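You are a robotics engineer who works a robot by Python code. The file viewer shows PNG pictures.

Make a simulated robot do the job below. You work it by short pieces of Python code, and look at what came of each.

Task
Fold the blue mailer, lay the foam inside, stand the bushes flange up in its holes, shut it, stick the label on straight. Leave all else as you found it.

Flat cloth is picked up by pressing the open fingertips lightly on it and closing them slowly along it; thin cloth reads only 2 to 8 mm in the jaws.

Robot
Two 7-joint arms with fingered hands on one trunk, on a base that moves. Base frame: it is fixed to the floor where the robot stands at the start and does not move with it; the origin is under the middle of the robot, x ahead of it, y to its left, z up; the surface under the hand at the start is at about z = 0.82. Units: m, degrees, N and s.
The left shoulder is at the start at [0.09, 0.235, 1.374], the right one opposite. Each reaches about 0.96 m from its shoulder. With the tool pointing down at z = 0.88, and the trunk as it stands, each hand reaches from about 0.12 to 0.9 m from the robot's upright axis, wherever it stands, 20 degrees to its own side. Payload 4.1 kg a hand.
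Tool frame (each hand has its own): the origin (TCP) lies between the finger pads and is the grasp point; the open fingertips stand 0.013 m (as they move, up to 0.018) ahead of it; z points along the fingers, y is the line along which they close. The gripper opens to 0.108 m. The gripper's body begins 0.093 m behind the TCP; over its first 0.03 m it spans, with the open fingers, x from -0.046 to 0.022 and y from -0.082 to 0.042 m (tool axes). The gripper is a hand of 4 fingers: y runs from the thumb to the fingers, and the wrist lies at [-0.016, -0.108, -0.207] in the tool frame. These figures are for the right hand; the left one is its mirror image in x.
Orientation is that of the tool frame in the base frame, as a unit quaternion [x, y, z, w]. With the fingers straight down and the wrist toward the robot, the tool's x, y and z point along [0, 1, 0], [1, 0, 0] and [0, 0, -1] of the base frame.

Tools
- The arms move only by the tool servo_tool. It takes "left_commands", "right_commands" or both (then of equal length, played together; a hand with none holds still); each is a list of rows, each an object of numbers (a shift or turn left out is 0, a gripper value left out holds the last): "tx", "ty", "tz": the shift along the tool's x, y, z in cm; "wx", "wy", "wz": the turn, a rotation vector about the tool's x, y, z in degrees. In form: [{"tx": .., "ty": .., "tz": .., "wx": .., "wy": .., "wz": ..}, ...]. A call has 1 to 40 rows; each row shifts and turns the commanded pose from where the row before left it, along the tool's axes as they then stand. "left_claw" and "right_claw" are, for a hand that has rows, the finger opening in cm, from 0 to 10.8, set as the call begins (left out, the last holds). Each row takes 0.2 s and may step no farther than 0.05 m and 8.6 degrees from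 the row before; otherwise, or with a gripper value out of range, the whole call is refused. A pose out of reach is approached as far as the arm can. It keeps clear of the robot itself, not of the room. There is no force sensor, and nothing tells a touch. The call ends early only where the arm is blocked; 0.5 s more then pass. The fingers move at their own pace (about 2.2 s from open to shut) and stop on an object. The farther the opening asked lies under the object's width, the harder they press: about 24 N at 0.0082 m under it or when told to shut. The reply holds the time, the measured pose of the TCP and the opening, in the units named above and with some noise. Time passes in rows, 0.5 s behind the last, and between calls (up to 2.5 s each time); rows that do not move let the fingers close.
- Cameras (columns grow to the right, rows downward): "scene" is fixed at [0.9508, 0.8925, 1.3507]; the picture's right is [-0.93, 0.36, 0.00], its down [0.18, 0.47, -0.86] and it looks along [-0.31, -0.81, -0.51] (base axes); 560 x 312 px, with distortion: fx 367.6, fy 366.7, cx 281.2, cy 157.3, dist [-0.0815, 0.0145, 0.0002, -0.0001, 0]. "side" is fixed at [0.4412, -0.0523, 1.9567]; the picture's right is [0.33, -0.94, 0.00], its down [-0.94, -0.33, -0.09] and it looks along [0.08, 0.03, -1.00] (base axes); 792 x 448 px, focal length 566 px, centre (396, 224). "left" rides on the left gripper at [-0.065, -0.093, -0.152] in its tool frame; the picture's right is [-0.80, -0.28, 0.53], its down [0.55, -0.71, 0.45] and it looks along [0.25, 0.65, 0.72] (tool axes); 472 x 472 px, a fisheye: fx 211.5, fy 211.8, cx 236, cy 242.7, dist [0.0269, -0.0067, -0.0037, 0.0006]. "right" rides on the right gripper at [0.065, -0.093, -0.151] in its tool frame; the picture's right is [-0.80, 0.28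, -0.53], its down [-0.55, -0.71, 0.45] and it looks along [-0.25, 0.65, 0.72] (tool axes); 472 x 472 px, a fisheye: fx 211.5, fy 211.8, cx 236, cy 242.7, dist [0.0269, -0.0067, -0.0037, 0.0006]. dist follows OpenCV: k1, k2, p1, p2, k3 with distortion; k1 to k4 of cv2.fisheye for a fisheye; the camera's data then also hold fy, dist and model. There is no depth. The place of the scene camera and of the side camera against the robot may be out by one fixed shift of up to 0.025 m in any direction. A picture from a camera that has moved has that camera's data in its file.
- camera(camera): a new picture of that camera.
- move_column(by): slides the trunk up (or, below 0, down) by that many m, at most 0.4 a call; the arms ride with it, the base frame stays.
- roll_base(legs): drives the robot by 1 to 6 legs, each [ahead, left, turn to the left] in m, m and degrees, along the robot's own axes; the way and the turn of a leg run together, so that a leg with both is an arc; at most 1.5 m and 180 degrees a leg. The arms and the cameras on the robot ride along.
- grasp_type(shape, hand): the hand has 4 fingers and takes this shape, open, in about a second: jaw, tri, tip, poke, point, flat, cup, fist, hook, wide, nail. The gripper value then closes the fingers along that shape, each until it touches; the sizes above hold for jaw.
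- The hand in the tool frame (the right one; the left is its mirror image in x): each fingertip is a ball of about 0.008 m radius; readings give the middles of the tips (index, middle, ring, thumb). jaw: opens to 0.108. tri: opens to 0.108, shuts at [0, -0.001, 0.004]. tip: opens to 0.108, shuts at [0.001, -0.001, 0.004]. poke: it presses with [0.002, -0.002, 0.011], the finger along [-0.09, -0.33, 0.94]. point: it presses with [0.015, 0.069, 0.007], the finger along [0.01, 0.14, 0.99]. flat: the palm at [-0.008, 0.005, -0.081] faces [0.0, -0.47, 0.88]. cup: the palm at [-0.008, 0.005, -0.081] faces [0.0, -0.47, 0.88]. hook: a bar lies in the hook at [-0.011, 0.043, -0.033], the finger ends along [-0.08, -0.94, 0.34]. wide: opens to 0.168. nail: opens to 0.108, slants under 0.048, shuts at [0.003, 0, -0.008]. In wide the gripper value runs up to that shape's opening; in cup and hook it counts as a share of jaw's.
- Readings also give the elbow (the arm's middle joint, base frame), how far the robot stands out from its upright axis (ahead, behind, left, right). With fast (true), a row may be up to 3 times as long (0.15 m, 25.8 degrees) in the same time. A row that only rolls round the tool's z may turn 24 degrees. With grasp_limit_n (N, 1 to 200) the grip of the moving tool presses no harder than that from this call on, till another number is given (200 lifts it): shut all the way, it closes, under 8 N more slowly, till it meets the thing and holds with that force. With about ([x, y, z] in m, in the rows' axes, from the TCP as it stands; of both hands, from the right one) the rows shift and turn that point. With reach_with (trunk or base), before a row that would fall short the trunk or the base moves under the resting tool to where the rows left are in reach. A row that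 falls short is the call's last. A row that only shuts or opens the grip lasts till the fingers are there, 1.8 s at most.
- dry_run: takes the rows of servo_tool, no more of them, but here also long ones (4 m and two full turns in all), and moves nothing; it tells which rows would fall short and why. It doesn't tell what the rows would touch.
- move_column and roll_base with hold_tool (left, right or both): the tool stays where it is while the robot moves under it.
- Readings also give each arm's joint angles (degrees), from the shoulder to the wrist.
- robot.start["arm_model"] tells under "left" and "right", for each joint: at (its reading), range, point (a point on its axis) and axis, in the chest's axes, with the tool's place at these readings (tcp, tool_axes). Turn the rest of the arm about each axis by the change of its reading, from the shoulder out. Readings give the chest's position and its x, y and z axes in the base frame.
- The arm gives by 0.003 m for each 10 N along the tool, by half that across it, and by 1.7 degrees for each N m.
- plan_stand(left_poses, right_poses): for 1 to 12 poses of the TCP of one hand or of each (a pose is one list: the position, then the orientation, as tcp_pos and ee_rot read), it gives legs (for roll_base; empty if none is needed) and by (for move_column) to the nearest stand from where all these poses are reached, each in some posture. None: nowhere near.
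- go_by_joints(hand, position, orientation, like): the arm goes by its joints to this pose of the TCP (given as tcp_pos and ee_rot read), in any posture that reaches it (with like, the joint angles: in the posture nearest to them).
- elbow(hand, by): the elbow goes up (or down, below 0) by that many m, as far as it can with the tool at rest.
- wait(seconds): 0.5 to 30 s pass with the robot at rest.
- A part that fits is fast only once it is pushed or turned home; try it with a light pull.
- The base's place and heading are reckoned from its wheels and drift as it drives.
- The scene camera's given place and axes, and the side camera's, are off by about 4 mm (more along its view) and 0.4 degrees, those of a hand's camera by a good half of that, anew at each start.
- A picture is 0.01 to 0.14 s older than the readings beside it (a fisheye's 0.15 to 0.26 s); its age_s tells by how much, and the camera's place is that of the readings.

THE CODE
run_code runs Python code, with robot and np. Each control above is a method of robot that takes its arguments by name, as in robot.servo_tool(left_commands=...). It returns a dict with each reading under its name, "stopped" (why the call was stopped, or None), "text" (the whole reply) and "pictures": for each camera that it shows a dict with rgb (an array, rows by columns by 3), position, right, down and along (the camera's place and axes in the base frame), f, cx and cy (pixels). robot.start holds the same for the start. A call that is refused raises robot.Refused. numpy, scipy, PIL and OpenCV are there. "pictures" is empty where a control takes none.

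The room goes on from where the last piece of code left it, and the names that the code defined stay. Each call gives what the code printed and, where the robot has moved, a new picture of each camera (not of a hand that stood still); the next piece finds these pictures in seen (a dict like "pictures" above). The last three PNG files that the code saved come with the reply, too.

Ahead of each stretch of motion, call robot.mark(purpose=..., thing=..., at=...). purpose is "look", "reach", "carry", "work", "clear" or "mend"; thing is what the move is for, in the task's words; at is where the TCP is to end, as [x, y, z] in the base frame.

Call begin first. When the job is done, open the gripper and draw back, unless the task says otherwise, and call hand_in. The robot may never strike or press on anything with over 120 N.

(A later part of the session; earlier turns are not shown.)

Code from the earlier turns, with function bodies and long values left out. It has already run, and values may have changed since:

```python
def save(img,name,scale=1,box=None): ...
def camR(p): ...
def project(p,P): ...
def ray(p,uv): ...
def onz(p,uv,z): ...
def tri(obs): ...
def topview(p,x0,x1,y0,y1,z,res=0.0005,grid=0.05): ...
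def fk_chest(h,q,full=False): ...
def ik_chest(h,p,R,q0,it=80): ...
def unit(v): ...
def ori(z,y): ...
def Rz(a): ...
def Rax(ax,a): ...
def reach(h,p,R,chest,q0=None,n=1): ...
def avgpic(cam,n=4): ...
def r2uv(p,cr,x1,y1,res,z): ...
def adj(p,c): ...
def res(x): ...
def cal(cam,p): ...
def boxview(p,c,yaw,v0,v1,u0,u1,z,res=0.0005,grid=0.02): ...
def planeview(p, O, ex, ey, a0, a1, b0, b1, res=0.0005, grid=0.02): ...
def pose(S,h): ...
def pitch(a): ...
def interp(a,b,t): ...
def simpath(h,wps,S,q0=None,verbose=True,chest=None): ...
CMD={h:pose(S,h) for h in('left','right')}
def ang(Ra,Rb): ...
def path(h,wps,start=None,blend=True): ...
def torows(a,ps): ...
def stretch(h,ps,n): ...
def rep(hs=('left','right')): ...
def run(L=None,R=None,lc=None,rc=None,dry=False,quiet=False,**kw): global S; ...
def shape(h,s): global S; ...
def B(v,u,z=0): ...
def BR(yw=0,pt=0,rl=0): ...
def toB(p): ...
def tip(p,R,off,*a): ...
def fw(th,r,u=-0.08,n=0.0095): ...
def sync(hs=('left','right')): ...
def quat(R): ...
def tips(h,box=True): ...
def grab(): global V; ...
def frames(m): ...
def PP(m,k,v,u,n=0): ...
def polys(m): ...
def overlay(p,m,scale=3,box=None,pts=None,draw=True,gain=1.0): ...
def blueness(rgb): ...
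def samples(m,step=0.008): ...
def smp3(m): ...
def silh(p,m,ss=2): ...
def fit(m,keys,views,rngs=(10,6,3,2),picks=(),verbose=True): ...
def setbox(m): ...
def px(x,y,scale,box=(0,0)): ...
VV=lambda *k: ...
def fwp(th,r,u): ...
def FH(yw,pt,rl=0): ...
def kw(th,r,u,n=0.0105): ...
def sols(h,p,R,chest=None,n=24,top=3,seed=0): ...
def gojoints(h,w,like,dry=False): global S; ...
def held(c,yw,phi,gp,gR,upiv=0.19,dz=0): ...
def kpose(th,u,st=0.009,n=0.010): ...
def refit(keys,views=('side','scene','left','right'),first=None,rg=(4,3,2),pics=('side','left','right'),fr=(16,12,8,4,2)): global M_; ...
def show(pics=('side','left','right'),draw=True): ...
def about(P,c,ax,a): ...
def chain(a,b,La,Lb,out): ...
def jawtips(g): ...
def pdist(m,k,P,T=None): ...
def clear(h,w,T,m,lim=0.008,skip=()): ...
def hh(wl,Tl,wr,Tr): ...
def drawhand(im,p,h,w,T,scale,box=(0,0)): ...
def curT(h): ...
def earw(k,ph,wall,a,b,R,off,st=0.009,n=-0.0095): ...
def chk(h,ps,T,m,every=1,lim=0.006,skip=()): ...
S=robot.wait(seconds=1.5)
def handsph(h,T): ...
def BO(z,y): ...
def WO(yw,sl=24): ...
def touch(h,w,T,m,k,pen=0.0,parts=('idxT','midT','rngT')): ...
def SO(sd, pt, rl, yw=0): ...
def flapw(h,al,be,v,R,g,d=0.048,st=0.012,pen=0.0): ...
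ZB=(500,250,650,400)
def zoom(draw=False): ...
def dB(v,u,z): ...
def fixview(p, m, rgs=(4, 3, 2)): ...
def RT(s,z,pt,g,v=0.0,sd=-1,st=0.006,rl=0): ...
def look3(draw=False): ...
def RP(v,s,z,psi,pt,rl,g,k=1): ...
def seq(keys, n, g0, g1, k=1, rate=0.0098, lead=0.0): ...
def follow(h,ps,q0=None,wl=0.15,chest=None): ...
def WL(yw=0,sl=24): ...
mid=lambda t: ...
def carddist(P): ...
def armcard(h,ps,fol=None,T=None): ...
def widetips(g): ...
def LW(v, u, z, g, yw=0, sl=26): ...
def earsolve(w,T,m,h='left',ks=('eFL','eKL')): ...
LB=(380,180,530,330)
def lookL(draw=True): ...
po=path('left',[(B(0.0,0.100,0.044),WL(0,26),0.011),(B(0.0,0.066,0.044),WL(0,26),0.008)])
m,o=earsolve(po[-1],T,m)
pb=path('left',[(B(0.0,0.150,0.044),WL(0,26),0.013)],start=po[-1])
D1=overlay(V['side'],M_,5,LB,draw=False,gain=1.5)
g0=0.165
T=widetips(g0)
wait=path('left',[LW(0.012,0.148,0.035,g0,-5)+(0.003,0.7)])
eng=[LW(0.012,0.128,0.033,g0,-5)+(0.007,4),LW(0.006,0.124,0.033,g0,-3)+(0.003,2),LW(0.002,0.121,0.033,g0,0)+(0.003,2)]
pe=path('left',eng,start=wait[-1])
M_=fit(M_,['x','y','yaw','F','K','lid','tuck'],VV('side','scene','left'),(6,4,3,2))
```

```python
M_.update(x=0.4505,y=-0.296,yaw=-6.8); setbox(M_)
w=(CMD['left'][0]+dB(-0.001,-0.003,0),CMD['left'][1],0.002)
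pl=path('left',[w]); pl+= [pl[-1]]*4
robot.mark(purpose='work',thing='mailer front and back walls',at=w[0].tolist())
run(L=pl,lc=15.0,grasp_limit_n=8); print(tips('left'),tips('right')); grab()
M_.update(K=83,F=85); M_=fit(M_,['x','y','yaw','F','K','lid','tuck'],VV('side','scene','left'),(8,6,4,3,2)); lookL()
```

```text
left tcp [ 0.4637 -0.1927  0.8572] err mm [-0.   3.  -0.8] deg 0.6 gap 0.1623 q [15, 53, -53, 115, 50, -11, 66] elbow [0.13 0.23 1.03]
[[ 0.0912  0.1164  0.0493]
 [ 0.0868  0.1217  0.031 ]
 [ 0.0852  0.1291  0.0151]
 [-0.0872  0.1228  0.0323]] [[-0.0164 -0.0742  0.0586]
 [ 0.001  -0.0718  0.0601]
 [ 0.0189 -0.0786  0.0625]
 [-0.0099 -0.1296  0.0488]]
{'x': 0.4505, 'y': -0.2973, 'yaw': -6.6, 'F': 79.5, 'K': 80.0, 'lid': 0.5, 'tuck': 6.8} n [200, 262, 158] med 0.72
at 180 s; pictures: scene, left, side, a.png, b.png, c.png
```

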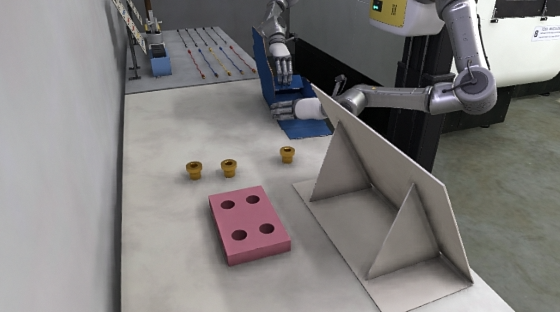

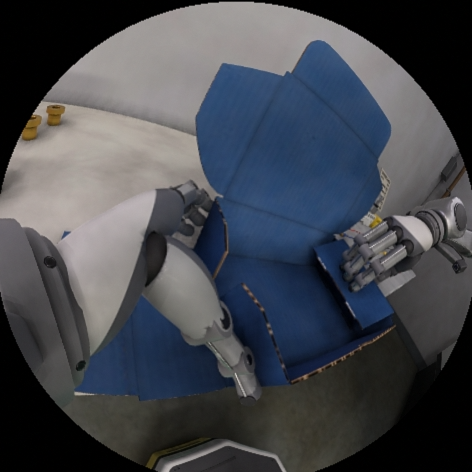

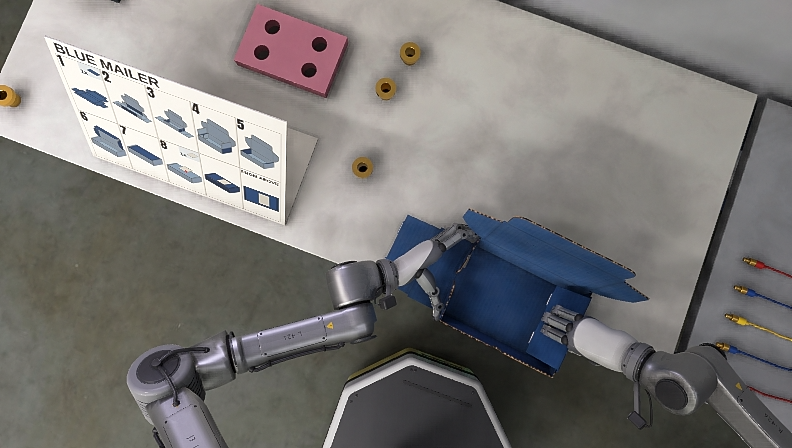

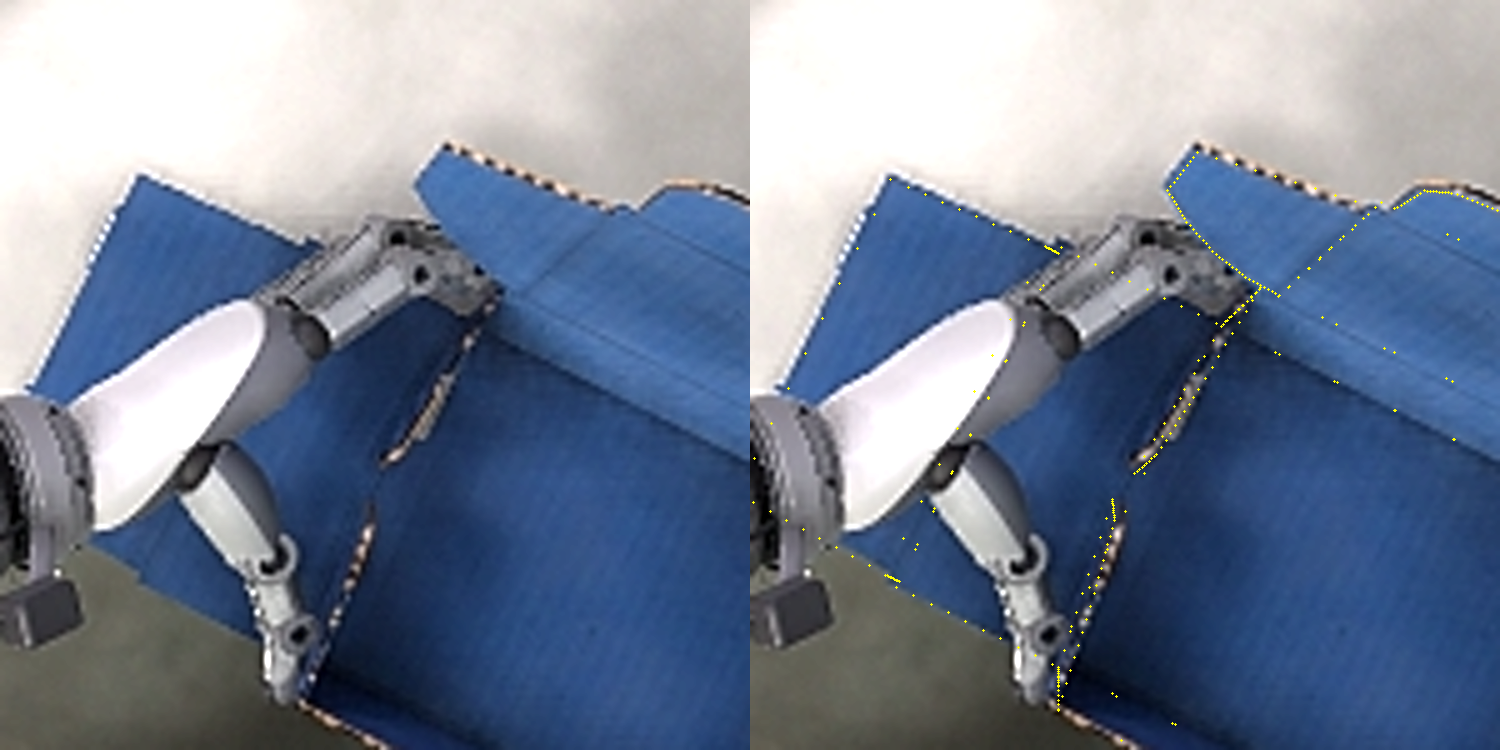

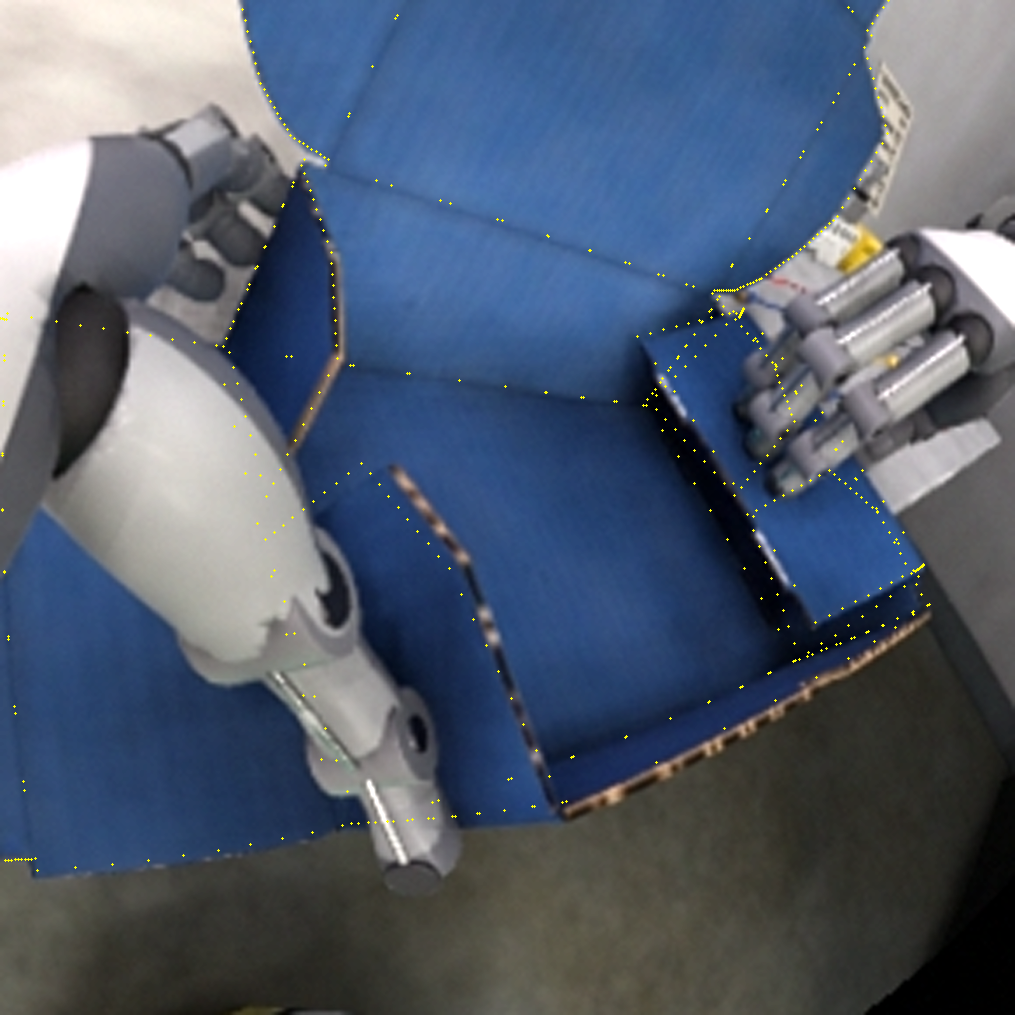

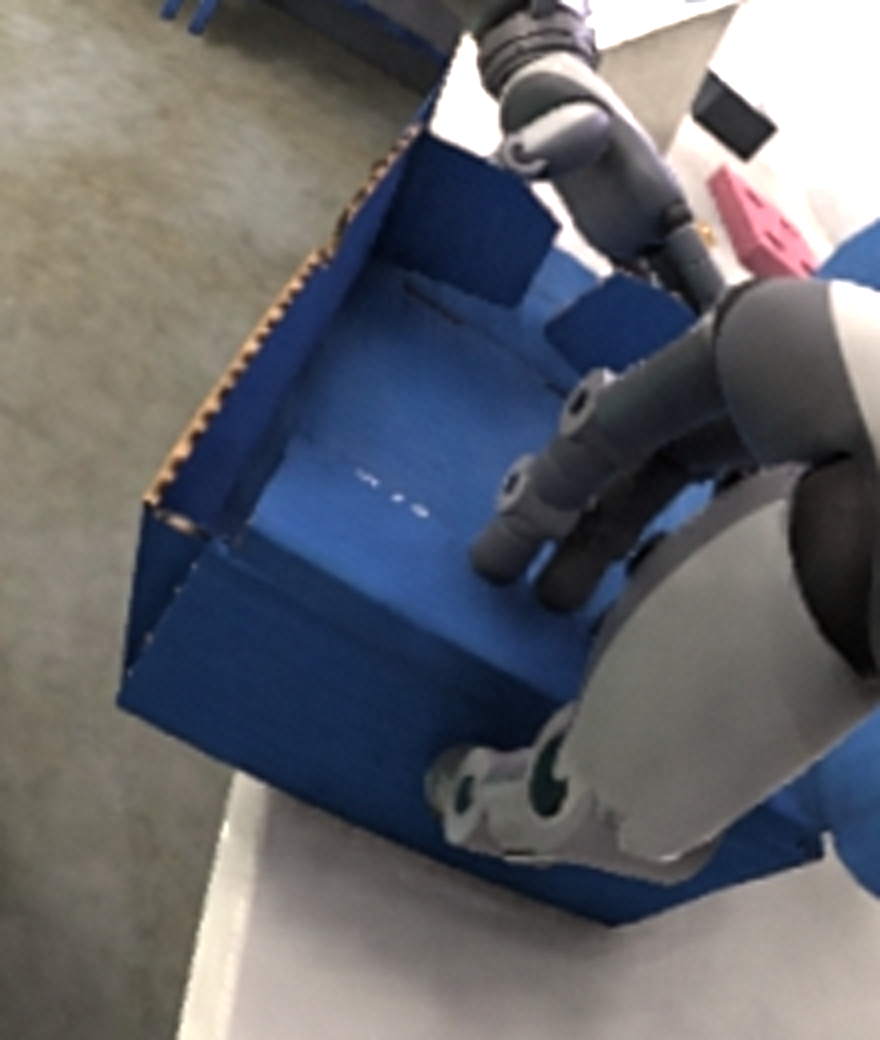

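```python
setbox(M_); print(toB(CMD['right'][0]+CMD['right'][1]@jawtips(0.042)[1]),toB(CMD['right'][0]+CMD['right'][1]@jawtips(0.042)[3]),tips('right'))
w=RT(0.046,0.069,21,0.042,v=0.001,st=0.005); pr=path('right',[w]); pr+=[pr[-1]]*3
pl=[CMD['left']]*len(pr)
robot.mark(purpose='work',thing='mailer front and back walls',at=CMD['left'][0].tolist())
run(L=pl,R=pr); print(tips('left'),tips('right')); grab()
M_.update(K=84,F=85); M_=fit(M_,['x','y','yaw','F','K','lid','tuck'],VV('side','scene','left'),(8,6,4,3,2)); lookL()
```

```text
[ 0.00297508 -0.07406228  0.05      ] [-0.01082842 -0.1302107   0.04147508] [[-0.0167 -0.0729  0.0586]
 [ 0.0007 -0.0706  0.0601]
 [ 0.0185 -0.0774  0.0625]
 [-0.0104 -0.1283  0.0488]]
left tcp [ 0.4637 -0.1954  0.8582] err mm [-0.   0.3  0.2] deg 0.8 gap 0.156 q [15, 52, -52, 115, 50, -11, 66] elbow [0.13 0.23 1.02]
right tcp [ 0.4287 -0.3986  0.8856] err mm [-1.  -0.7 -0.3] deg 0.4 gap 0.0428 q [34, 59, -61, 103, -62, 34, 108] elbow [ 0.22 -0.83  1.1 ]
[[ 0.0871  0.1114  0.05  ]
 [ 0.0855  0.1164  0.0312]
 [ 0.0838  0.1244  0.0163]
 [-0.0821  0.1196  0.032 ]] [[-0.0193 -0.0764  0.0678]
 [-0.0002 -0.0747  0.0689]
 [ 0.0168 -0.0815  0.0704]
 [-0.0073 -0.1316  0.0486]]
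{'x': 0.4545, 'y': -0.3021, 'yaw': -6.1, 'F': 85.4, 'K': 87.0, 'lid': -2.0, 'tuck': 5.1} n [196, 260, 212] med 0.51
at 181 s; pictures: scene, right, left, side, a.png, b.png, c.png
```

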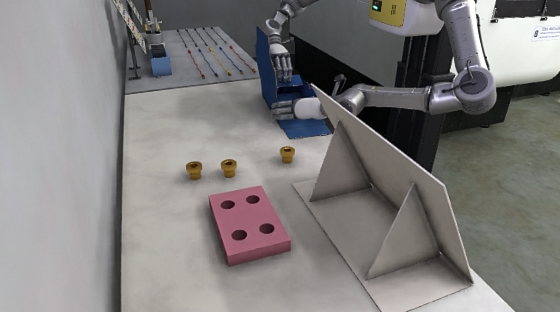

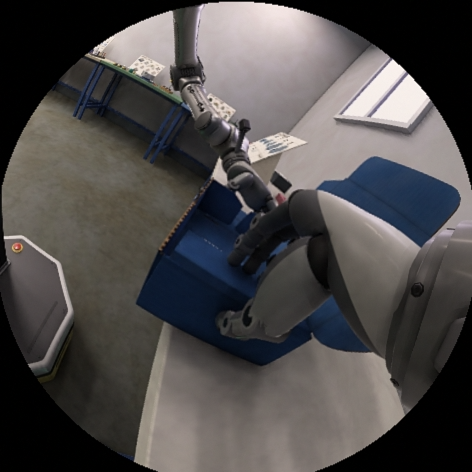

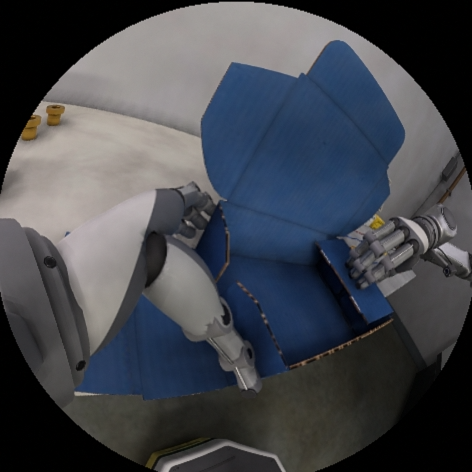

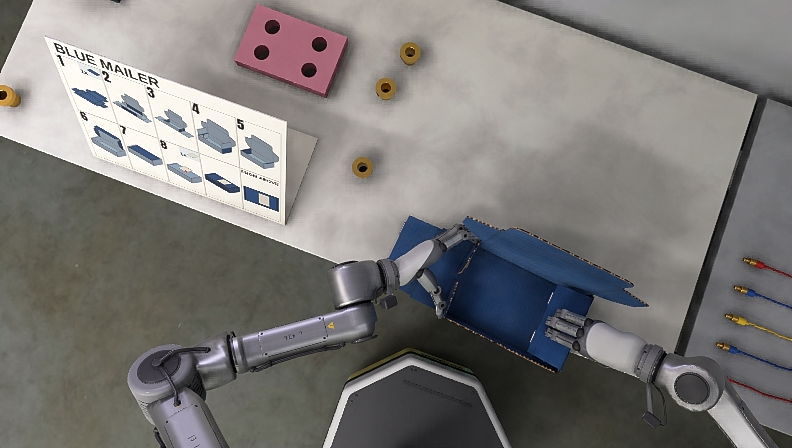

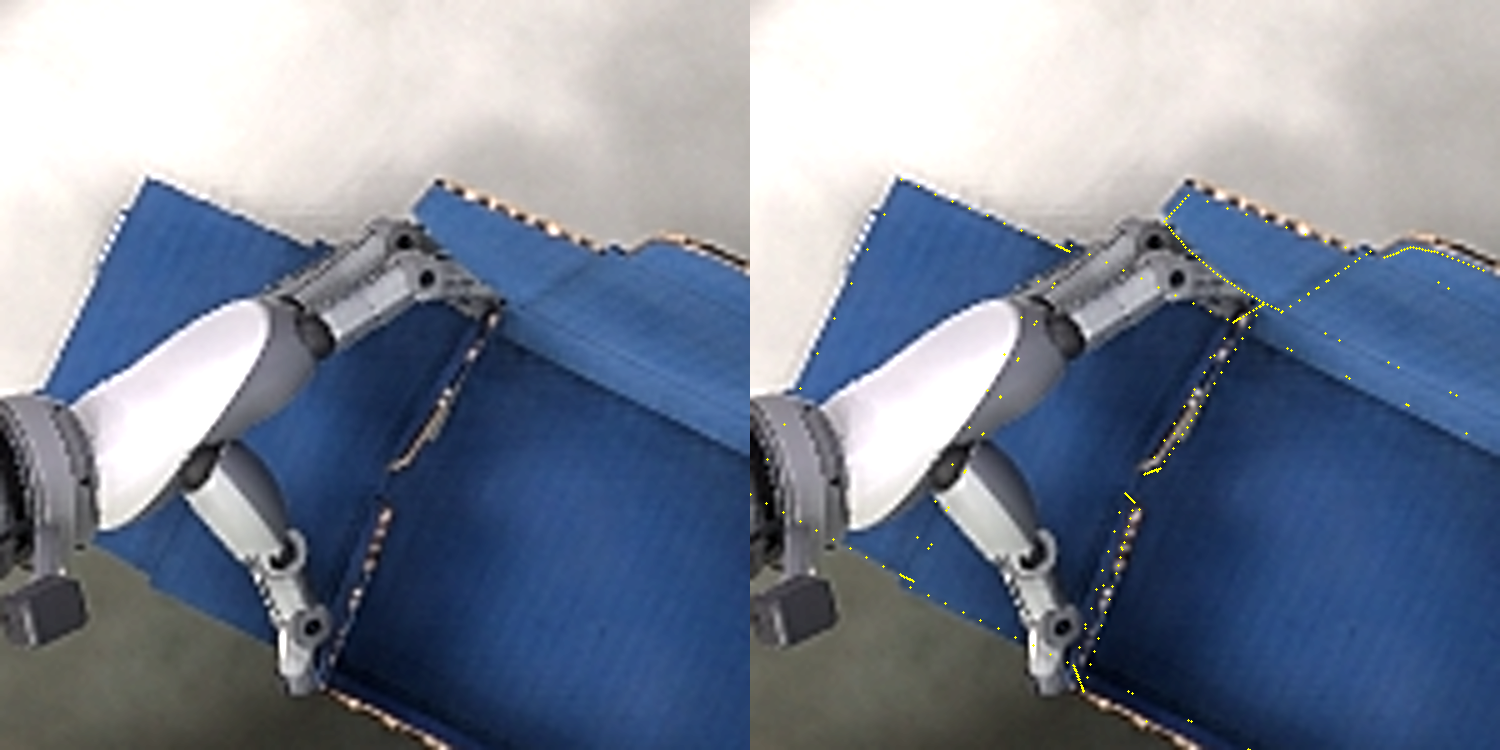

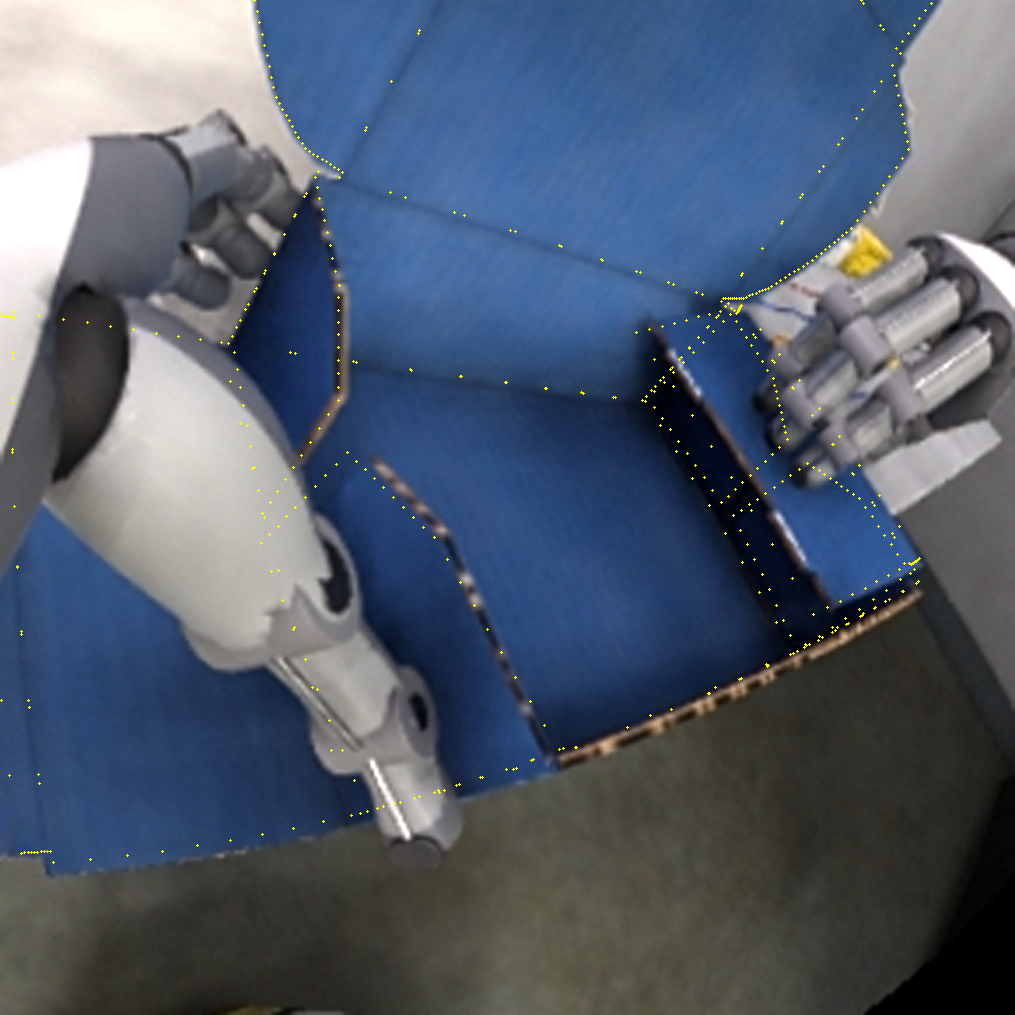

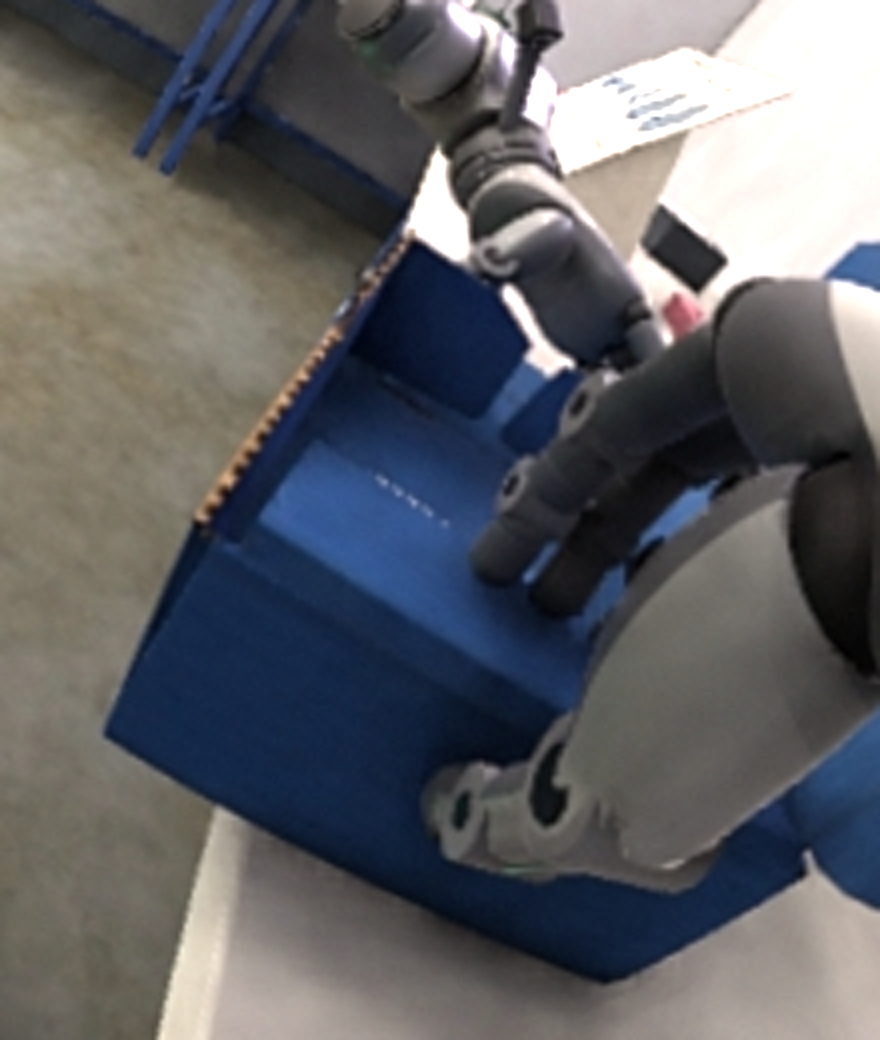

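```python
grab(); M_=fit(M_,['x','y','yaw','F','K','lid','tuck'],VV('side','scene','left'),(6,4,3,2)); m3=fit(M_,['x','y','yaw','F','K','lid','tuck'],VV('side','scene'),(4,3,2)); m4=fit(M_,['x','y','yaw','F','K','lid','tuck','oR'],VV('side','scene','right'),(4,3,2))
M_['y']=(M_['y']+m3['y']+m4['y'])/3; setbox(M_); print(tips('right'))
pr=path('right',[RT(0.046,0.058,14,0.042,v=-0.001),RT(0.045,0.043,5,0.042,v=-0.001)])
robot.mark(purpose='work',thing='mailer right inner wall',at=pr[-1][0].tolist())
run(R=pr); print(tips('right')); grab()
M_.update(tR=50,iR=90); M_=fit(M_,['x','y','yaw','F','K','lid','tuck'],VV('side','scene','left'),(6,4,3,2))
def lookR(draw=False):
    save(np.hstack([overlay(V['side'],M_,5,ZB,draw=False,gain=1.5),overlay(V['side'],M_,5,ZB,gain=1.5)]),'a.png'); save(overlay(V['left'],M_,7,(280,200,420,350),draw=draw,gain=1.8),'b.png'); save(overlay(V['right'],M_,4.5,(110,170,330,380),draw=False,gain=1.7),'c.png')
lookR()
```

```text
{'x': 0.4544, 'y': -0.3021, 'yaw': -6.1, 'F': 85.5, 'K': 86.8, 'lid': -1.7, 'tuck': 4.9} n [198, 259, 210] med 0.53
{'x': 0.4524, 'y': -0.3001, 'yaw': -6.4, 'F': 87.6, 'K': 83.9, 'lid': 1.4, 'tuck': 5.5} n [216, 266] med 0.51
{'x': 0.4509, 'y': -0.3027, 'yaw': -6.7, 'F': 87.6, 'K': 82.8, 'lid': 2.6, 'tuck': 5.3, 'oR': 91.8} n [217, 266, 189] med 0.67
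[[-0.0244 -0.0723  0.0678]
 [-0.0053 -0.0708  0.0689]
 [ 0.0116 -0.0778  0.0704]
 [-0.0129 -0.1277  0.0486]]
right tcp [ 0.4304 -0.4035  0.8691] err mm [-2.   0.4  1.1] deg 0.4 gap 0.0428 q [50, 59, -74, 103, -80, 36, 132] elbow [ 0.27 -0.81  1.16]
[[-0.0209 -0.0756  0.0438]
 [-0.0037 -0.073   0.0441]
 [ 0.0137 -0.0809  0.0477]
 [-0.011  -0.1338  0.04  ]]
{'x': 0.4535, 'y': -0.3065, 'yaw': -6.1, 'F': 95.1, 'K': 87.3, 'lid': 4.5, 'tuck': 3.4} n [222, 249, 193] med 0.62
at 183 s; pictures: scene, right, left, side, a.png, b.png, c.png
```

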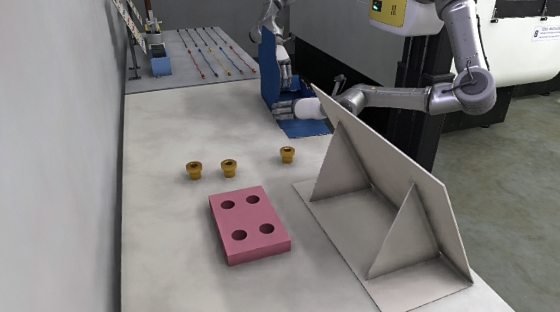

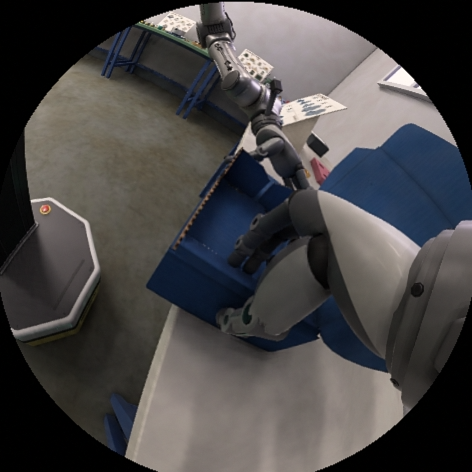

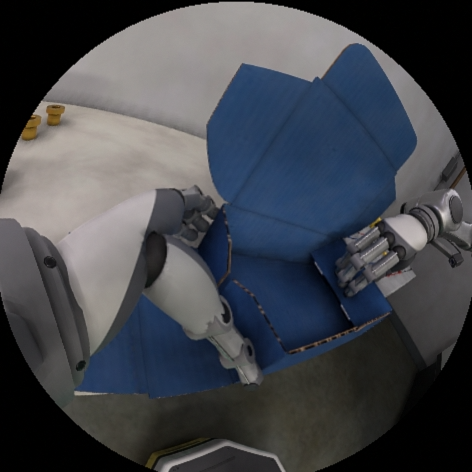

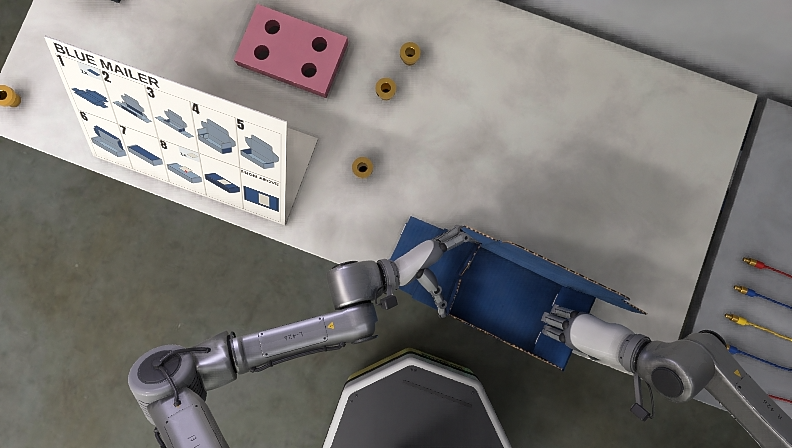

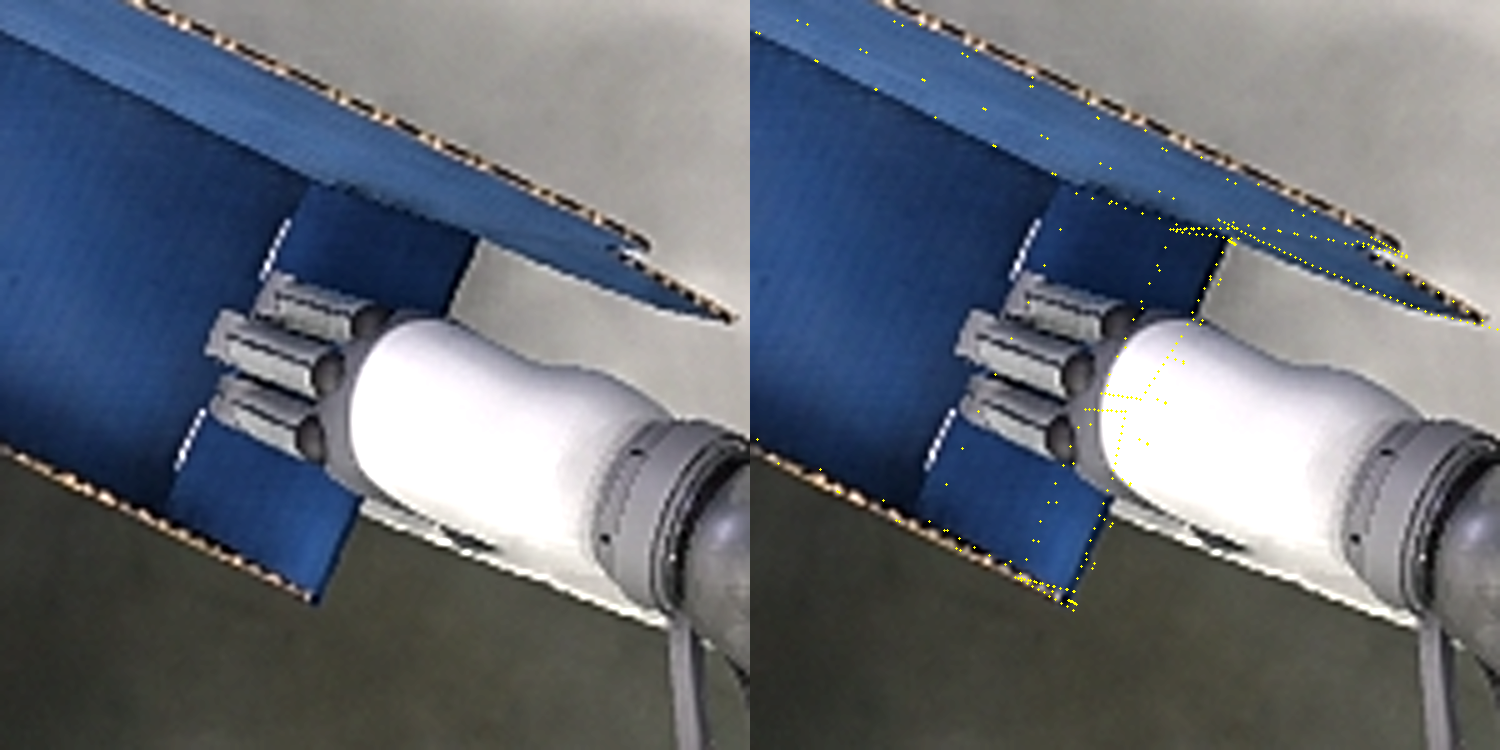

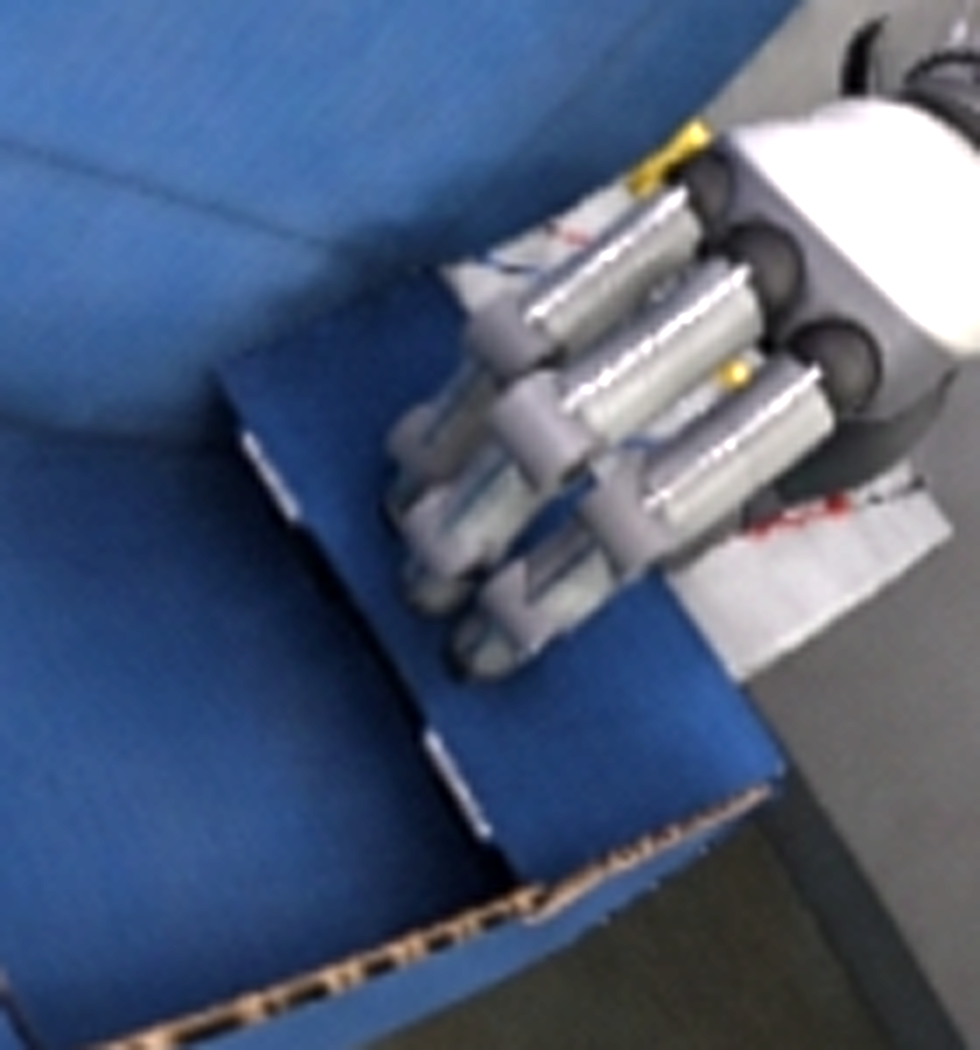

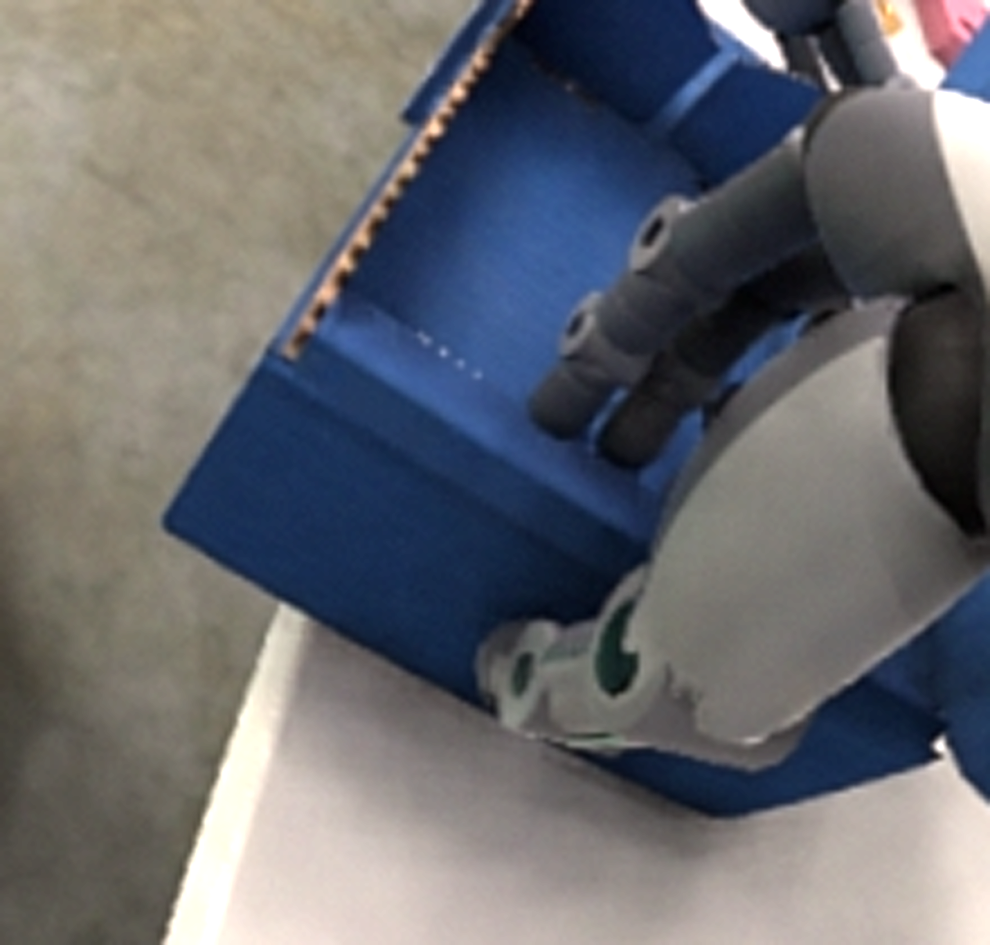

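```python
print(S['left_finger_gap'],tips('left'))
m3=fit(M_,['x','y','yaw','F','K','lid','tuck'],VV('side','scene'),(4,3,2)); m4=fit(M_,['x','y','yaw','F','K','lid','tuck','oR'],VV('side','scene','right'),(4,3,2))
for k in('x','y','yaw'): M_[k]=(M_[k]+m3[k]+m4[k])/3
setbox(M_); print(tips('right'))
pr=stretch('right',path('right',[RT(0.033,0.032,1,0.027,v=-0.001)]),6)
robot.mark(purpose='work',thing='mailer right inner wall',at=pr[-1][0].tolist())
run(L=[CMD['left']],R=pr,lc=15.5,rc=2.7); print(tips('right'),tips('left')); grab()
M_.update(tR=65,iR=95,F=90); M_=fit(M_,['x','y','yaw','F','K','lid','tuck'],VV('side','scene','left'),(6,4,3,2)); lookR()
```

```text
0.1505 [[ 0.0812  0.1112  0.0469]
 [ 0.0795  0.1171  0.0298]
 [ 0.0778  0.1259  0.0147]
 [-0.0816  0.1194  0.0288]]
{'x': 0.4567, 'y': -0.3044, 'yaw': -5.7, 'F': 92.2, 'K': 91.2, 'lid': -1.0, 'tuck': 7.1} n [308, 250] med 0.5
{'x': 0.4583, 'y': -0.307, 'yaw': -5.8, 'F': 90.7, 'K': 92.6, 'lid': -2.3, 'tuck': 6.9, 'oR': 92.4} n [301, 244, 190] med 0.58
[[-0.0233 -0.0714  0.0438]
 [-0.0062 -0.0688  0.0441]
 [ 0.0112 -0.0767  0.0477]
 [-0.0137 -0.1296  0.04  ]]
left tcp [ 0.4637 -0.1944  0.8568] err mm [-0.   1.3 -1.2] deg 0.7 gap 0.153 q [15, 52, -53, 115, 50, -11, 66] elbow [0.13 0.23 1.02]
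right tcp [ 0.4321 -0.4117  0.8611] err mm [-2.  1.  2.] deg 0.2 gap 0.0243 q [53, 58, -76, 102, -83, 38, 136] elbow [ 0.28 -0.81  1.17]
[[-0.022  -0.092   0.0348]
 [-0.0033 -0.0894  0.0352]
 [ 0.0137 -0.0881  0.0382]
 [-0.0121 -0.1244  0.0348]] [[ 0.0807  0.1168  0.0465]
 [ 0.0807  0.124   0.0292]
 [ 0.0779  0.1332  0.0144]
 [-0.0869  0.1291  0.0296]]
{'x': 0.4552, 'y': -0.3031, 'yaw': -5.2, 'F': 92.8, 'K': 88.0, 'lid': 0.3, 'tuck': 9.3} n [310, 246, 191] med 0.51
at 185 s; pictures: scene, right, side, a.png, b.png, c.png
```

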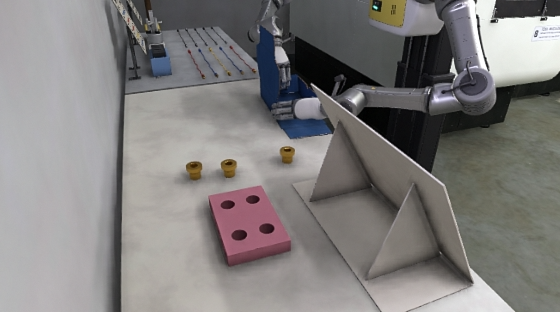

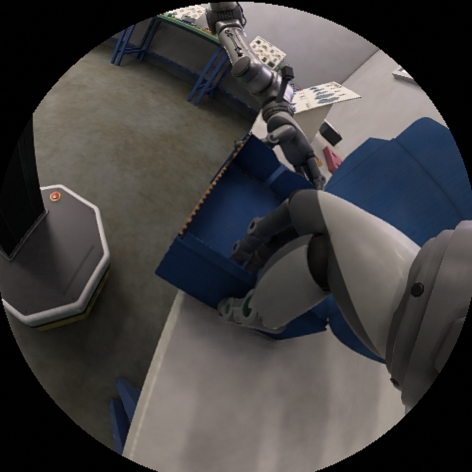

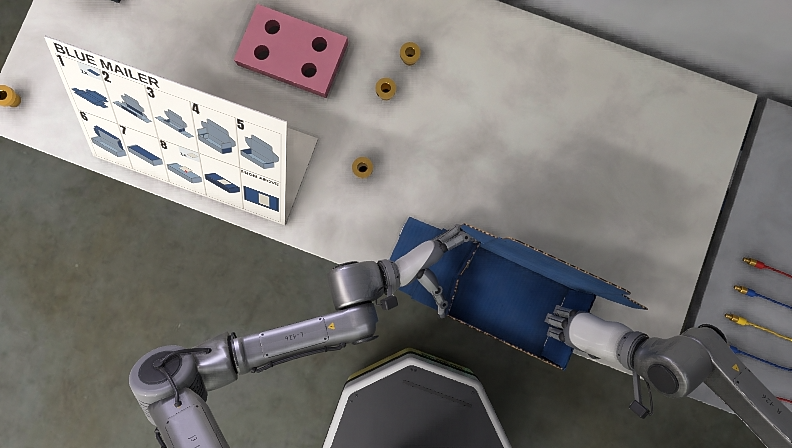

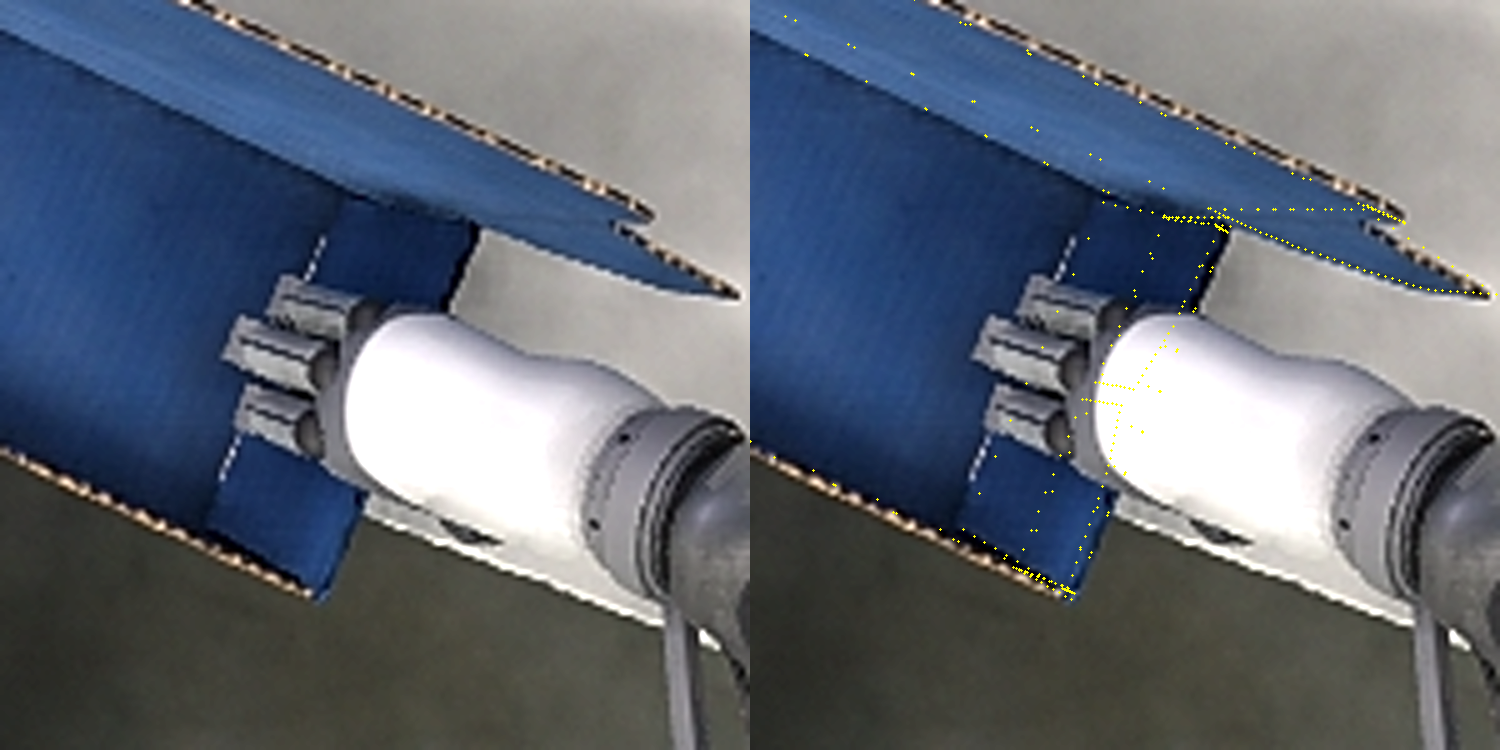

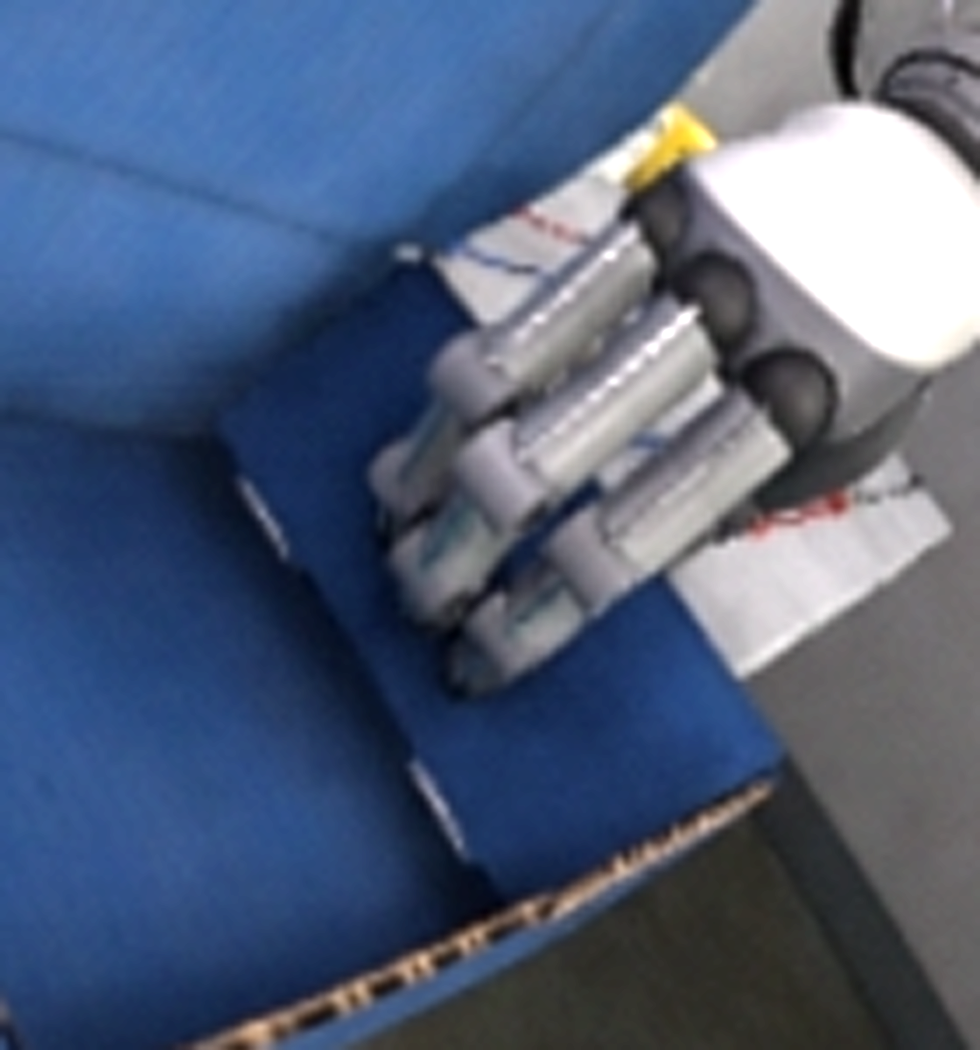

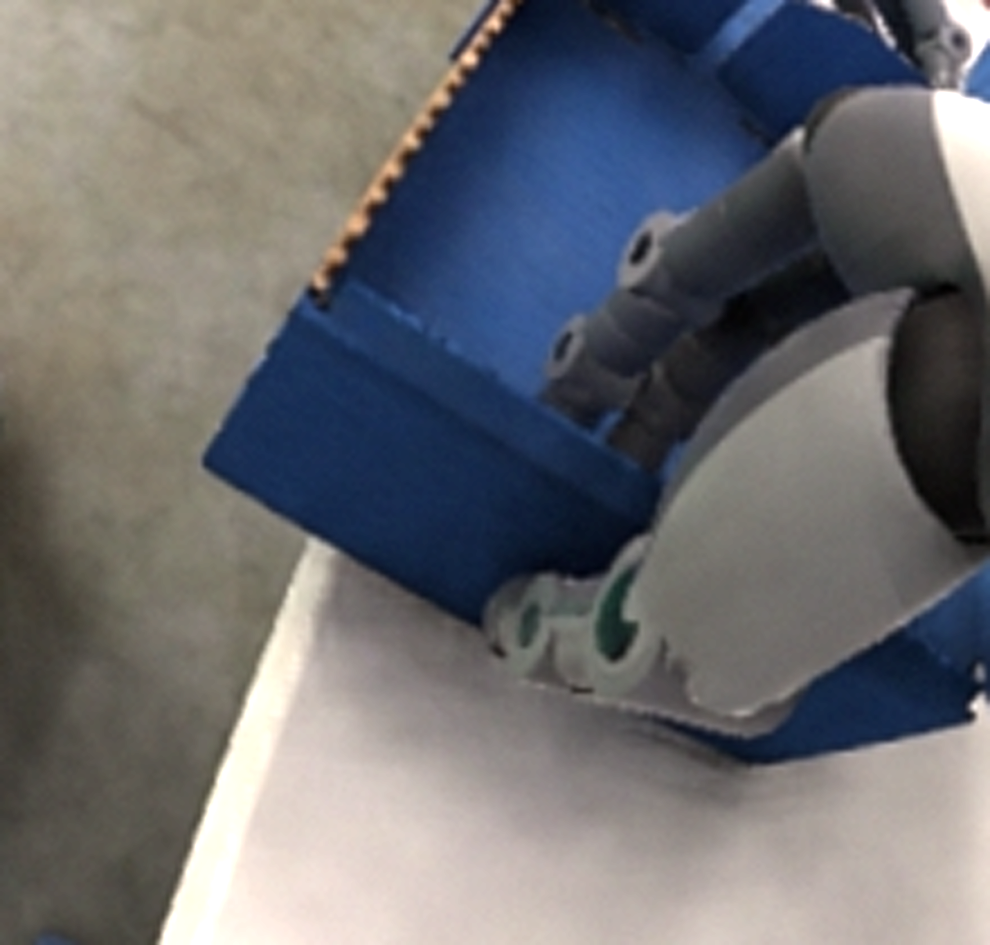

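```python
m4=fit(M_,['x','y','z','rx','yaw','F','K','lid','tuck','oR','oL'],VV('side','scene','right','left'),(4,3,2))
m3=fit(M_,['x','y','yaw','F','K','lid','tuck','oR'],VV('side','scene','right'),(4,3,2))
M_['y']=(M_['y']+m3['y'])/2; setbox(M_); print(tips('right'))
pr=stretch('right',path('right',[RT(0.0145,0.022,0,0.008,v=-0.003)]),7)
robot.mark(purpose='work',thing='mailer right inner wall',at=pr[-1][0].tolist())
run(R=pr+[pr[-1]]*3,rc=0.0,grasp_limit_n=16); print(tips('right'),tips('left')); grab()
M_.update(tR=80,iR=100,F=90); M_=fit(M_,['x','y','yaw','F','K','lid','tuck'],VV('side','scene','left'),(6,4,3,2)); lookR()
```

```text
{'x': 0.4551, 'y': -0.3039, 'z': 0.8225, 'rx': -0.3, 'yaw': -5.3, 'F': 92.8, 'K': 88.2, 'lid': -0.0, 'tuck': 9.2, 'oR': 87.5, 'oL': 1.1} n [311, 249, 185, 196] med 0.68
{'x': 0.457, 'y': -0.304, 'yaw': -5.1, 'F': 91.2, 'K': 90.3, 'lid': -2.5, 'tuck': 9.8, 'oR': 89.1} n [306, 248, 195] med 0.5
[[-0.0219 -0.094   0.0348]
 [-0.0031 -0.0916  0.0352]
 [ 0.0139 -0.0906  0.0382]
 [-0.0124 -0.1265  0.0348]]
right tcp [ 0.4306 -0.417   0.8534] err mm [-1.   2.2  3.9] deg 0.4 gap 0.018 q [52, 59, -77, 102, -84, 38, 135] elbow [ 0.28 -0.81  1.16]
[[-0.0238 -0.1027  0.0271]
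 [-0.0045 -0.1029  0.0283]
 [ 0.0126 -0.0992  0.0307]
 [-0.0148 -0.1252  0.0283]] [[ 0.0837  0.1139  0.0472]
 [ 0.0837  0.1211  0.0299]
 [ 0.081   0.1302  0.0151]
 [-0.0821  0.1269  0.0298]]
{'x': 0.4539, 'y': -0.3022, 'yaw': -5.3, 'F': 92.9, 'K': 88.7, 'lid': -0.8, 'tuck': 9.3} n [308, 255, 189] med 0.57
at 188 s; pictures: scene, right, side, a.png, b.png, c.png
```

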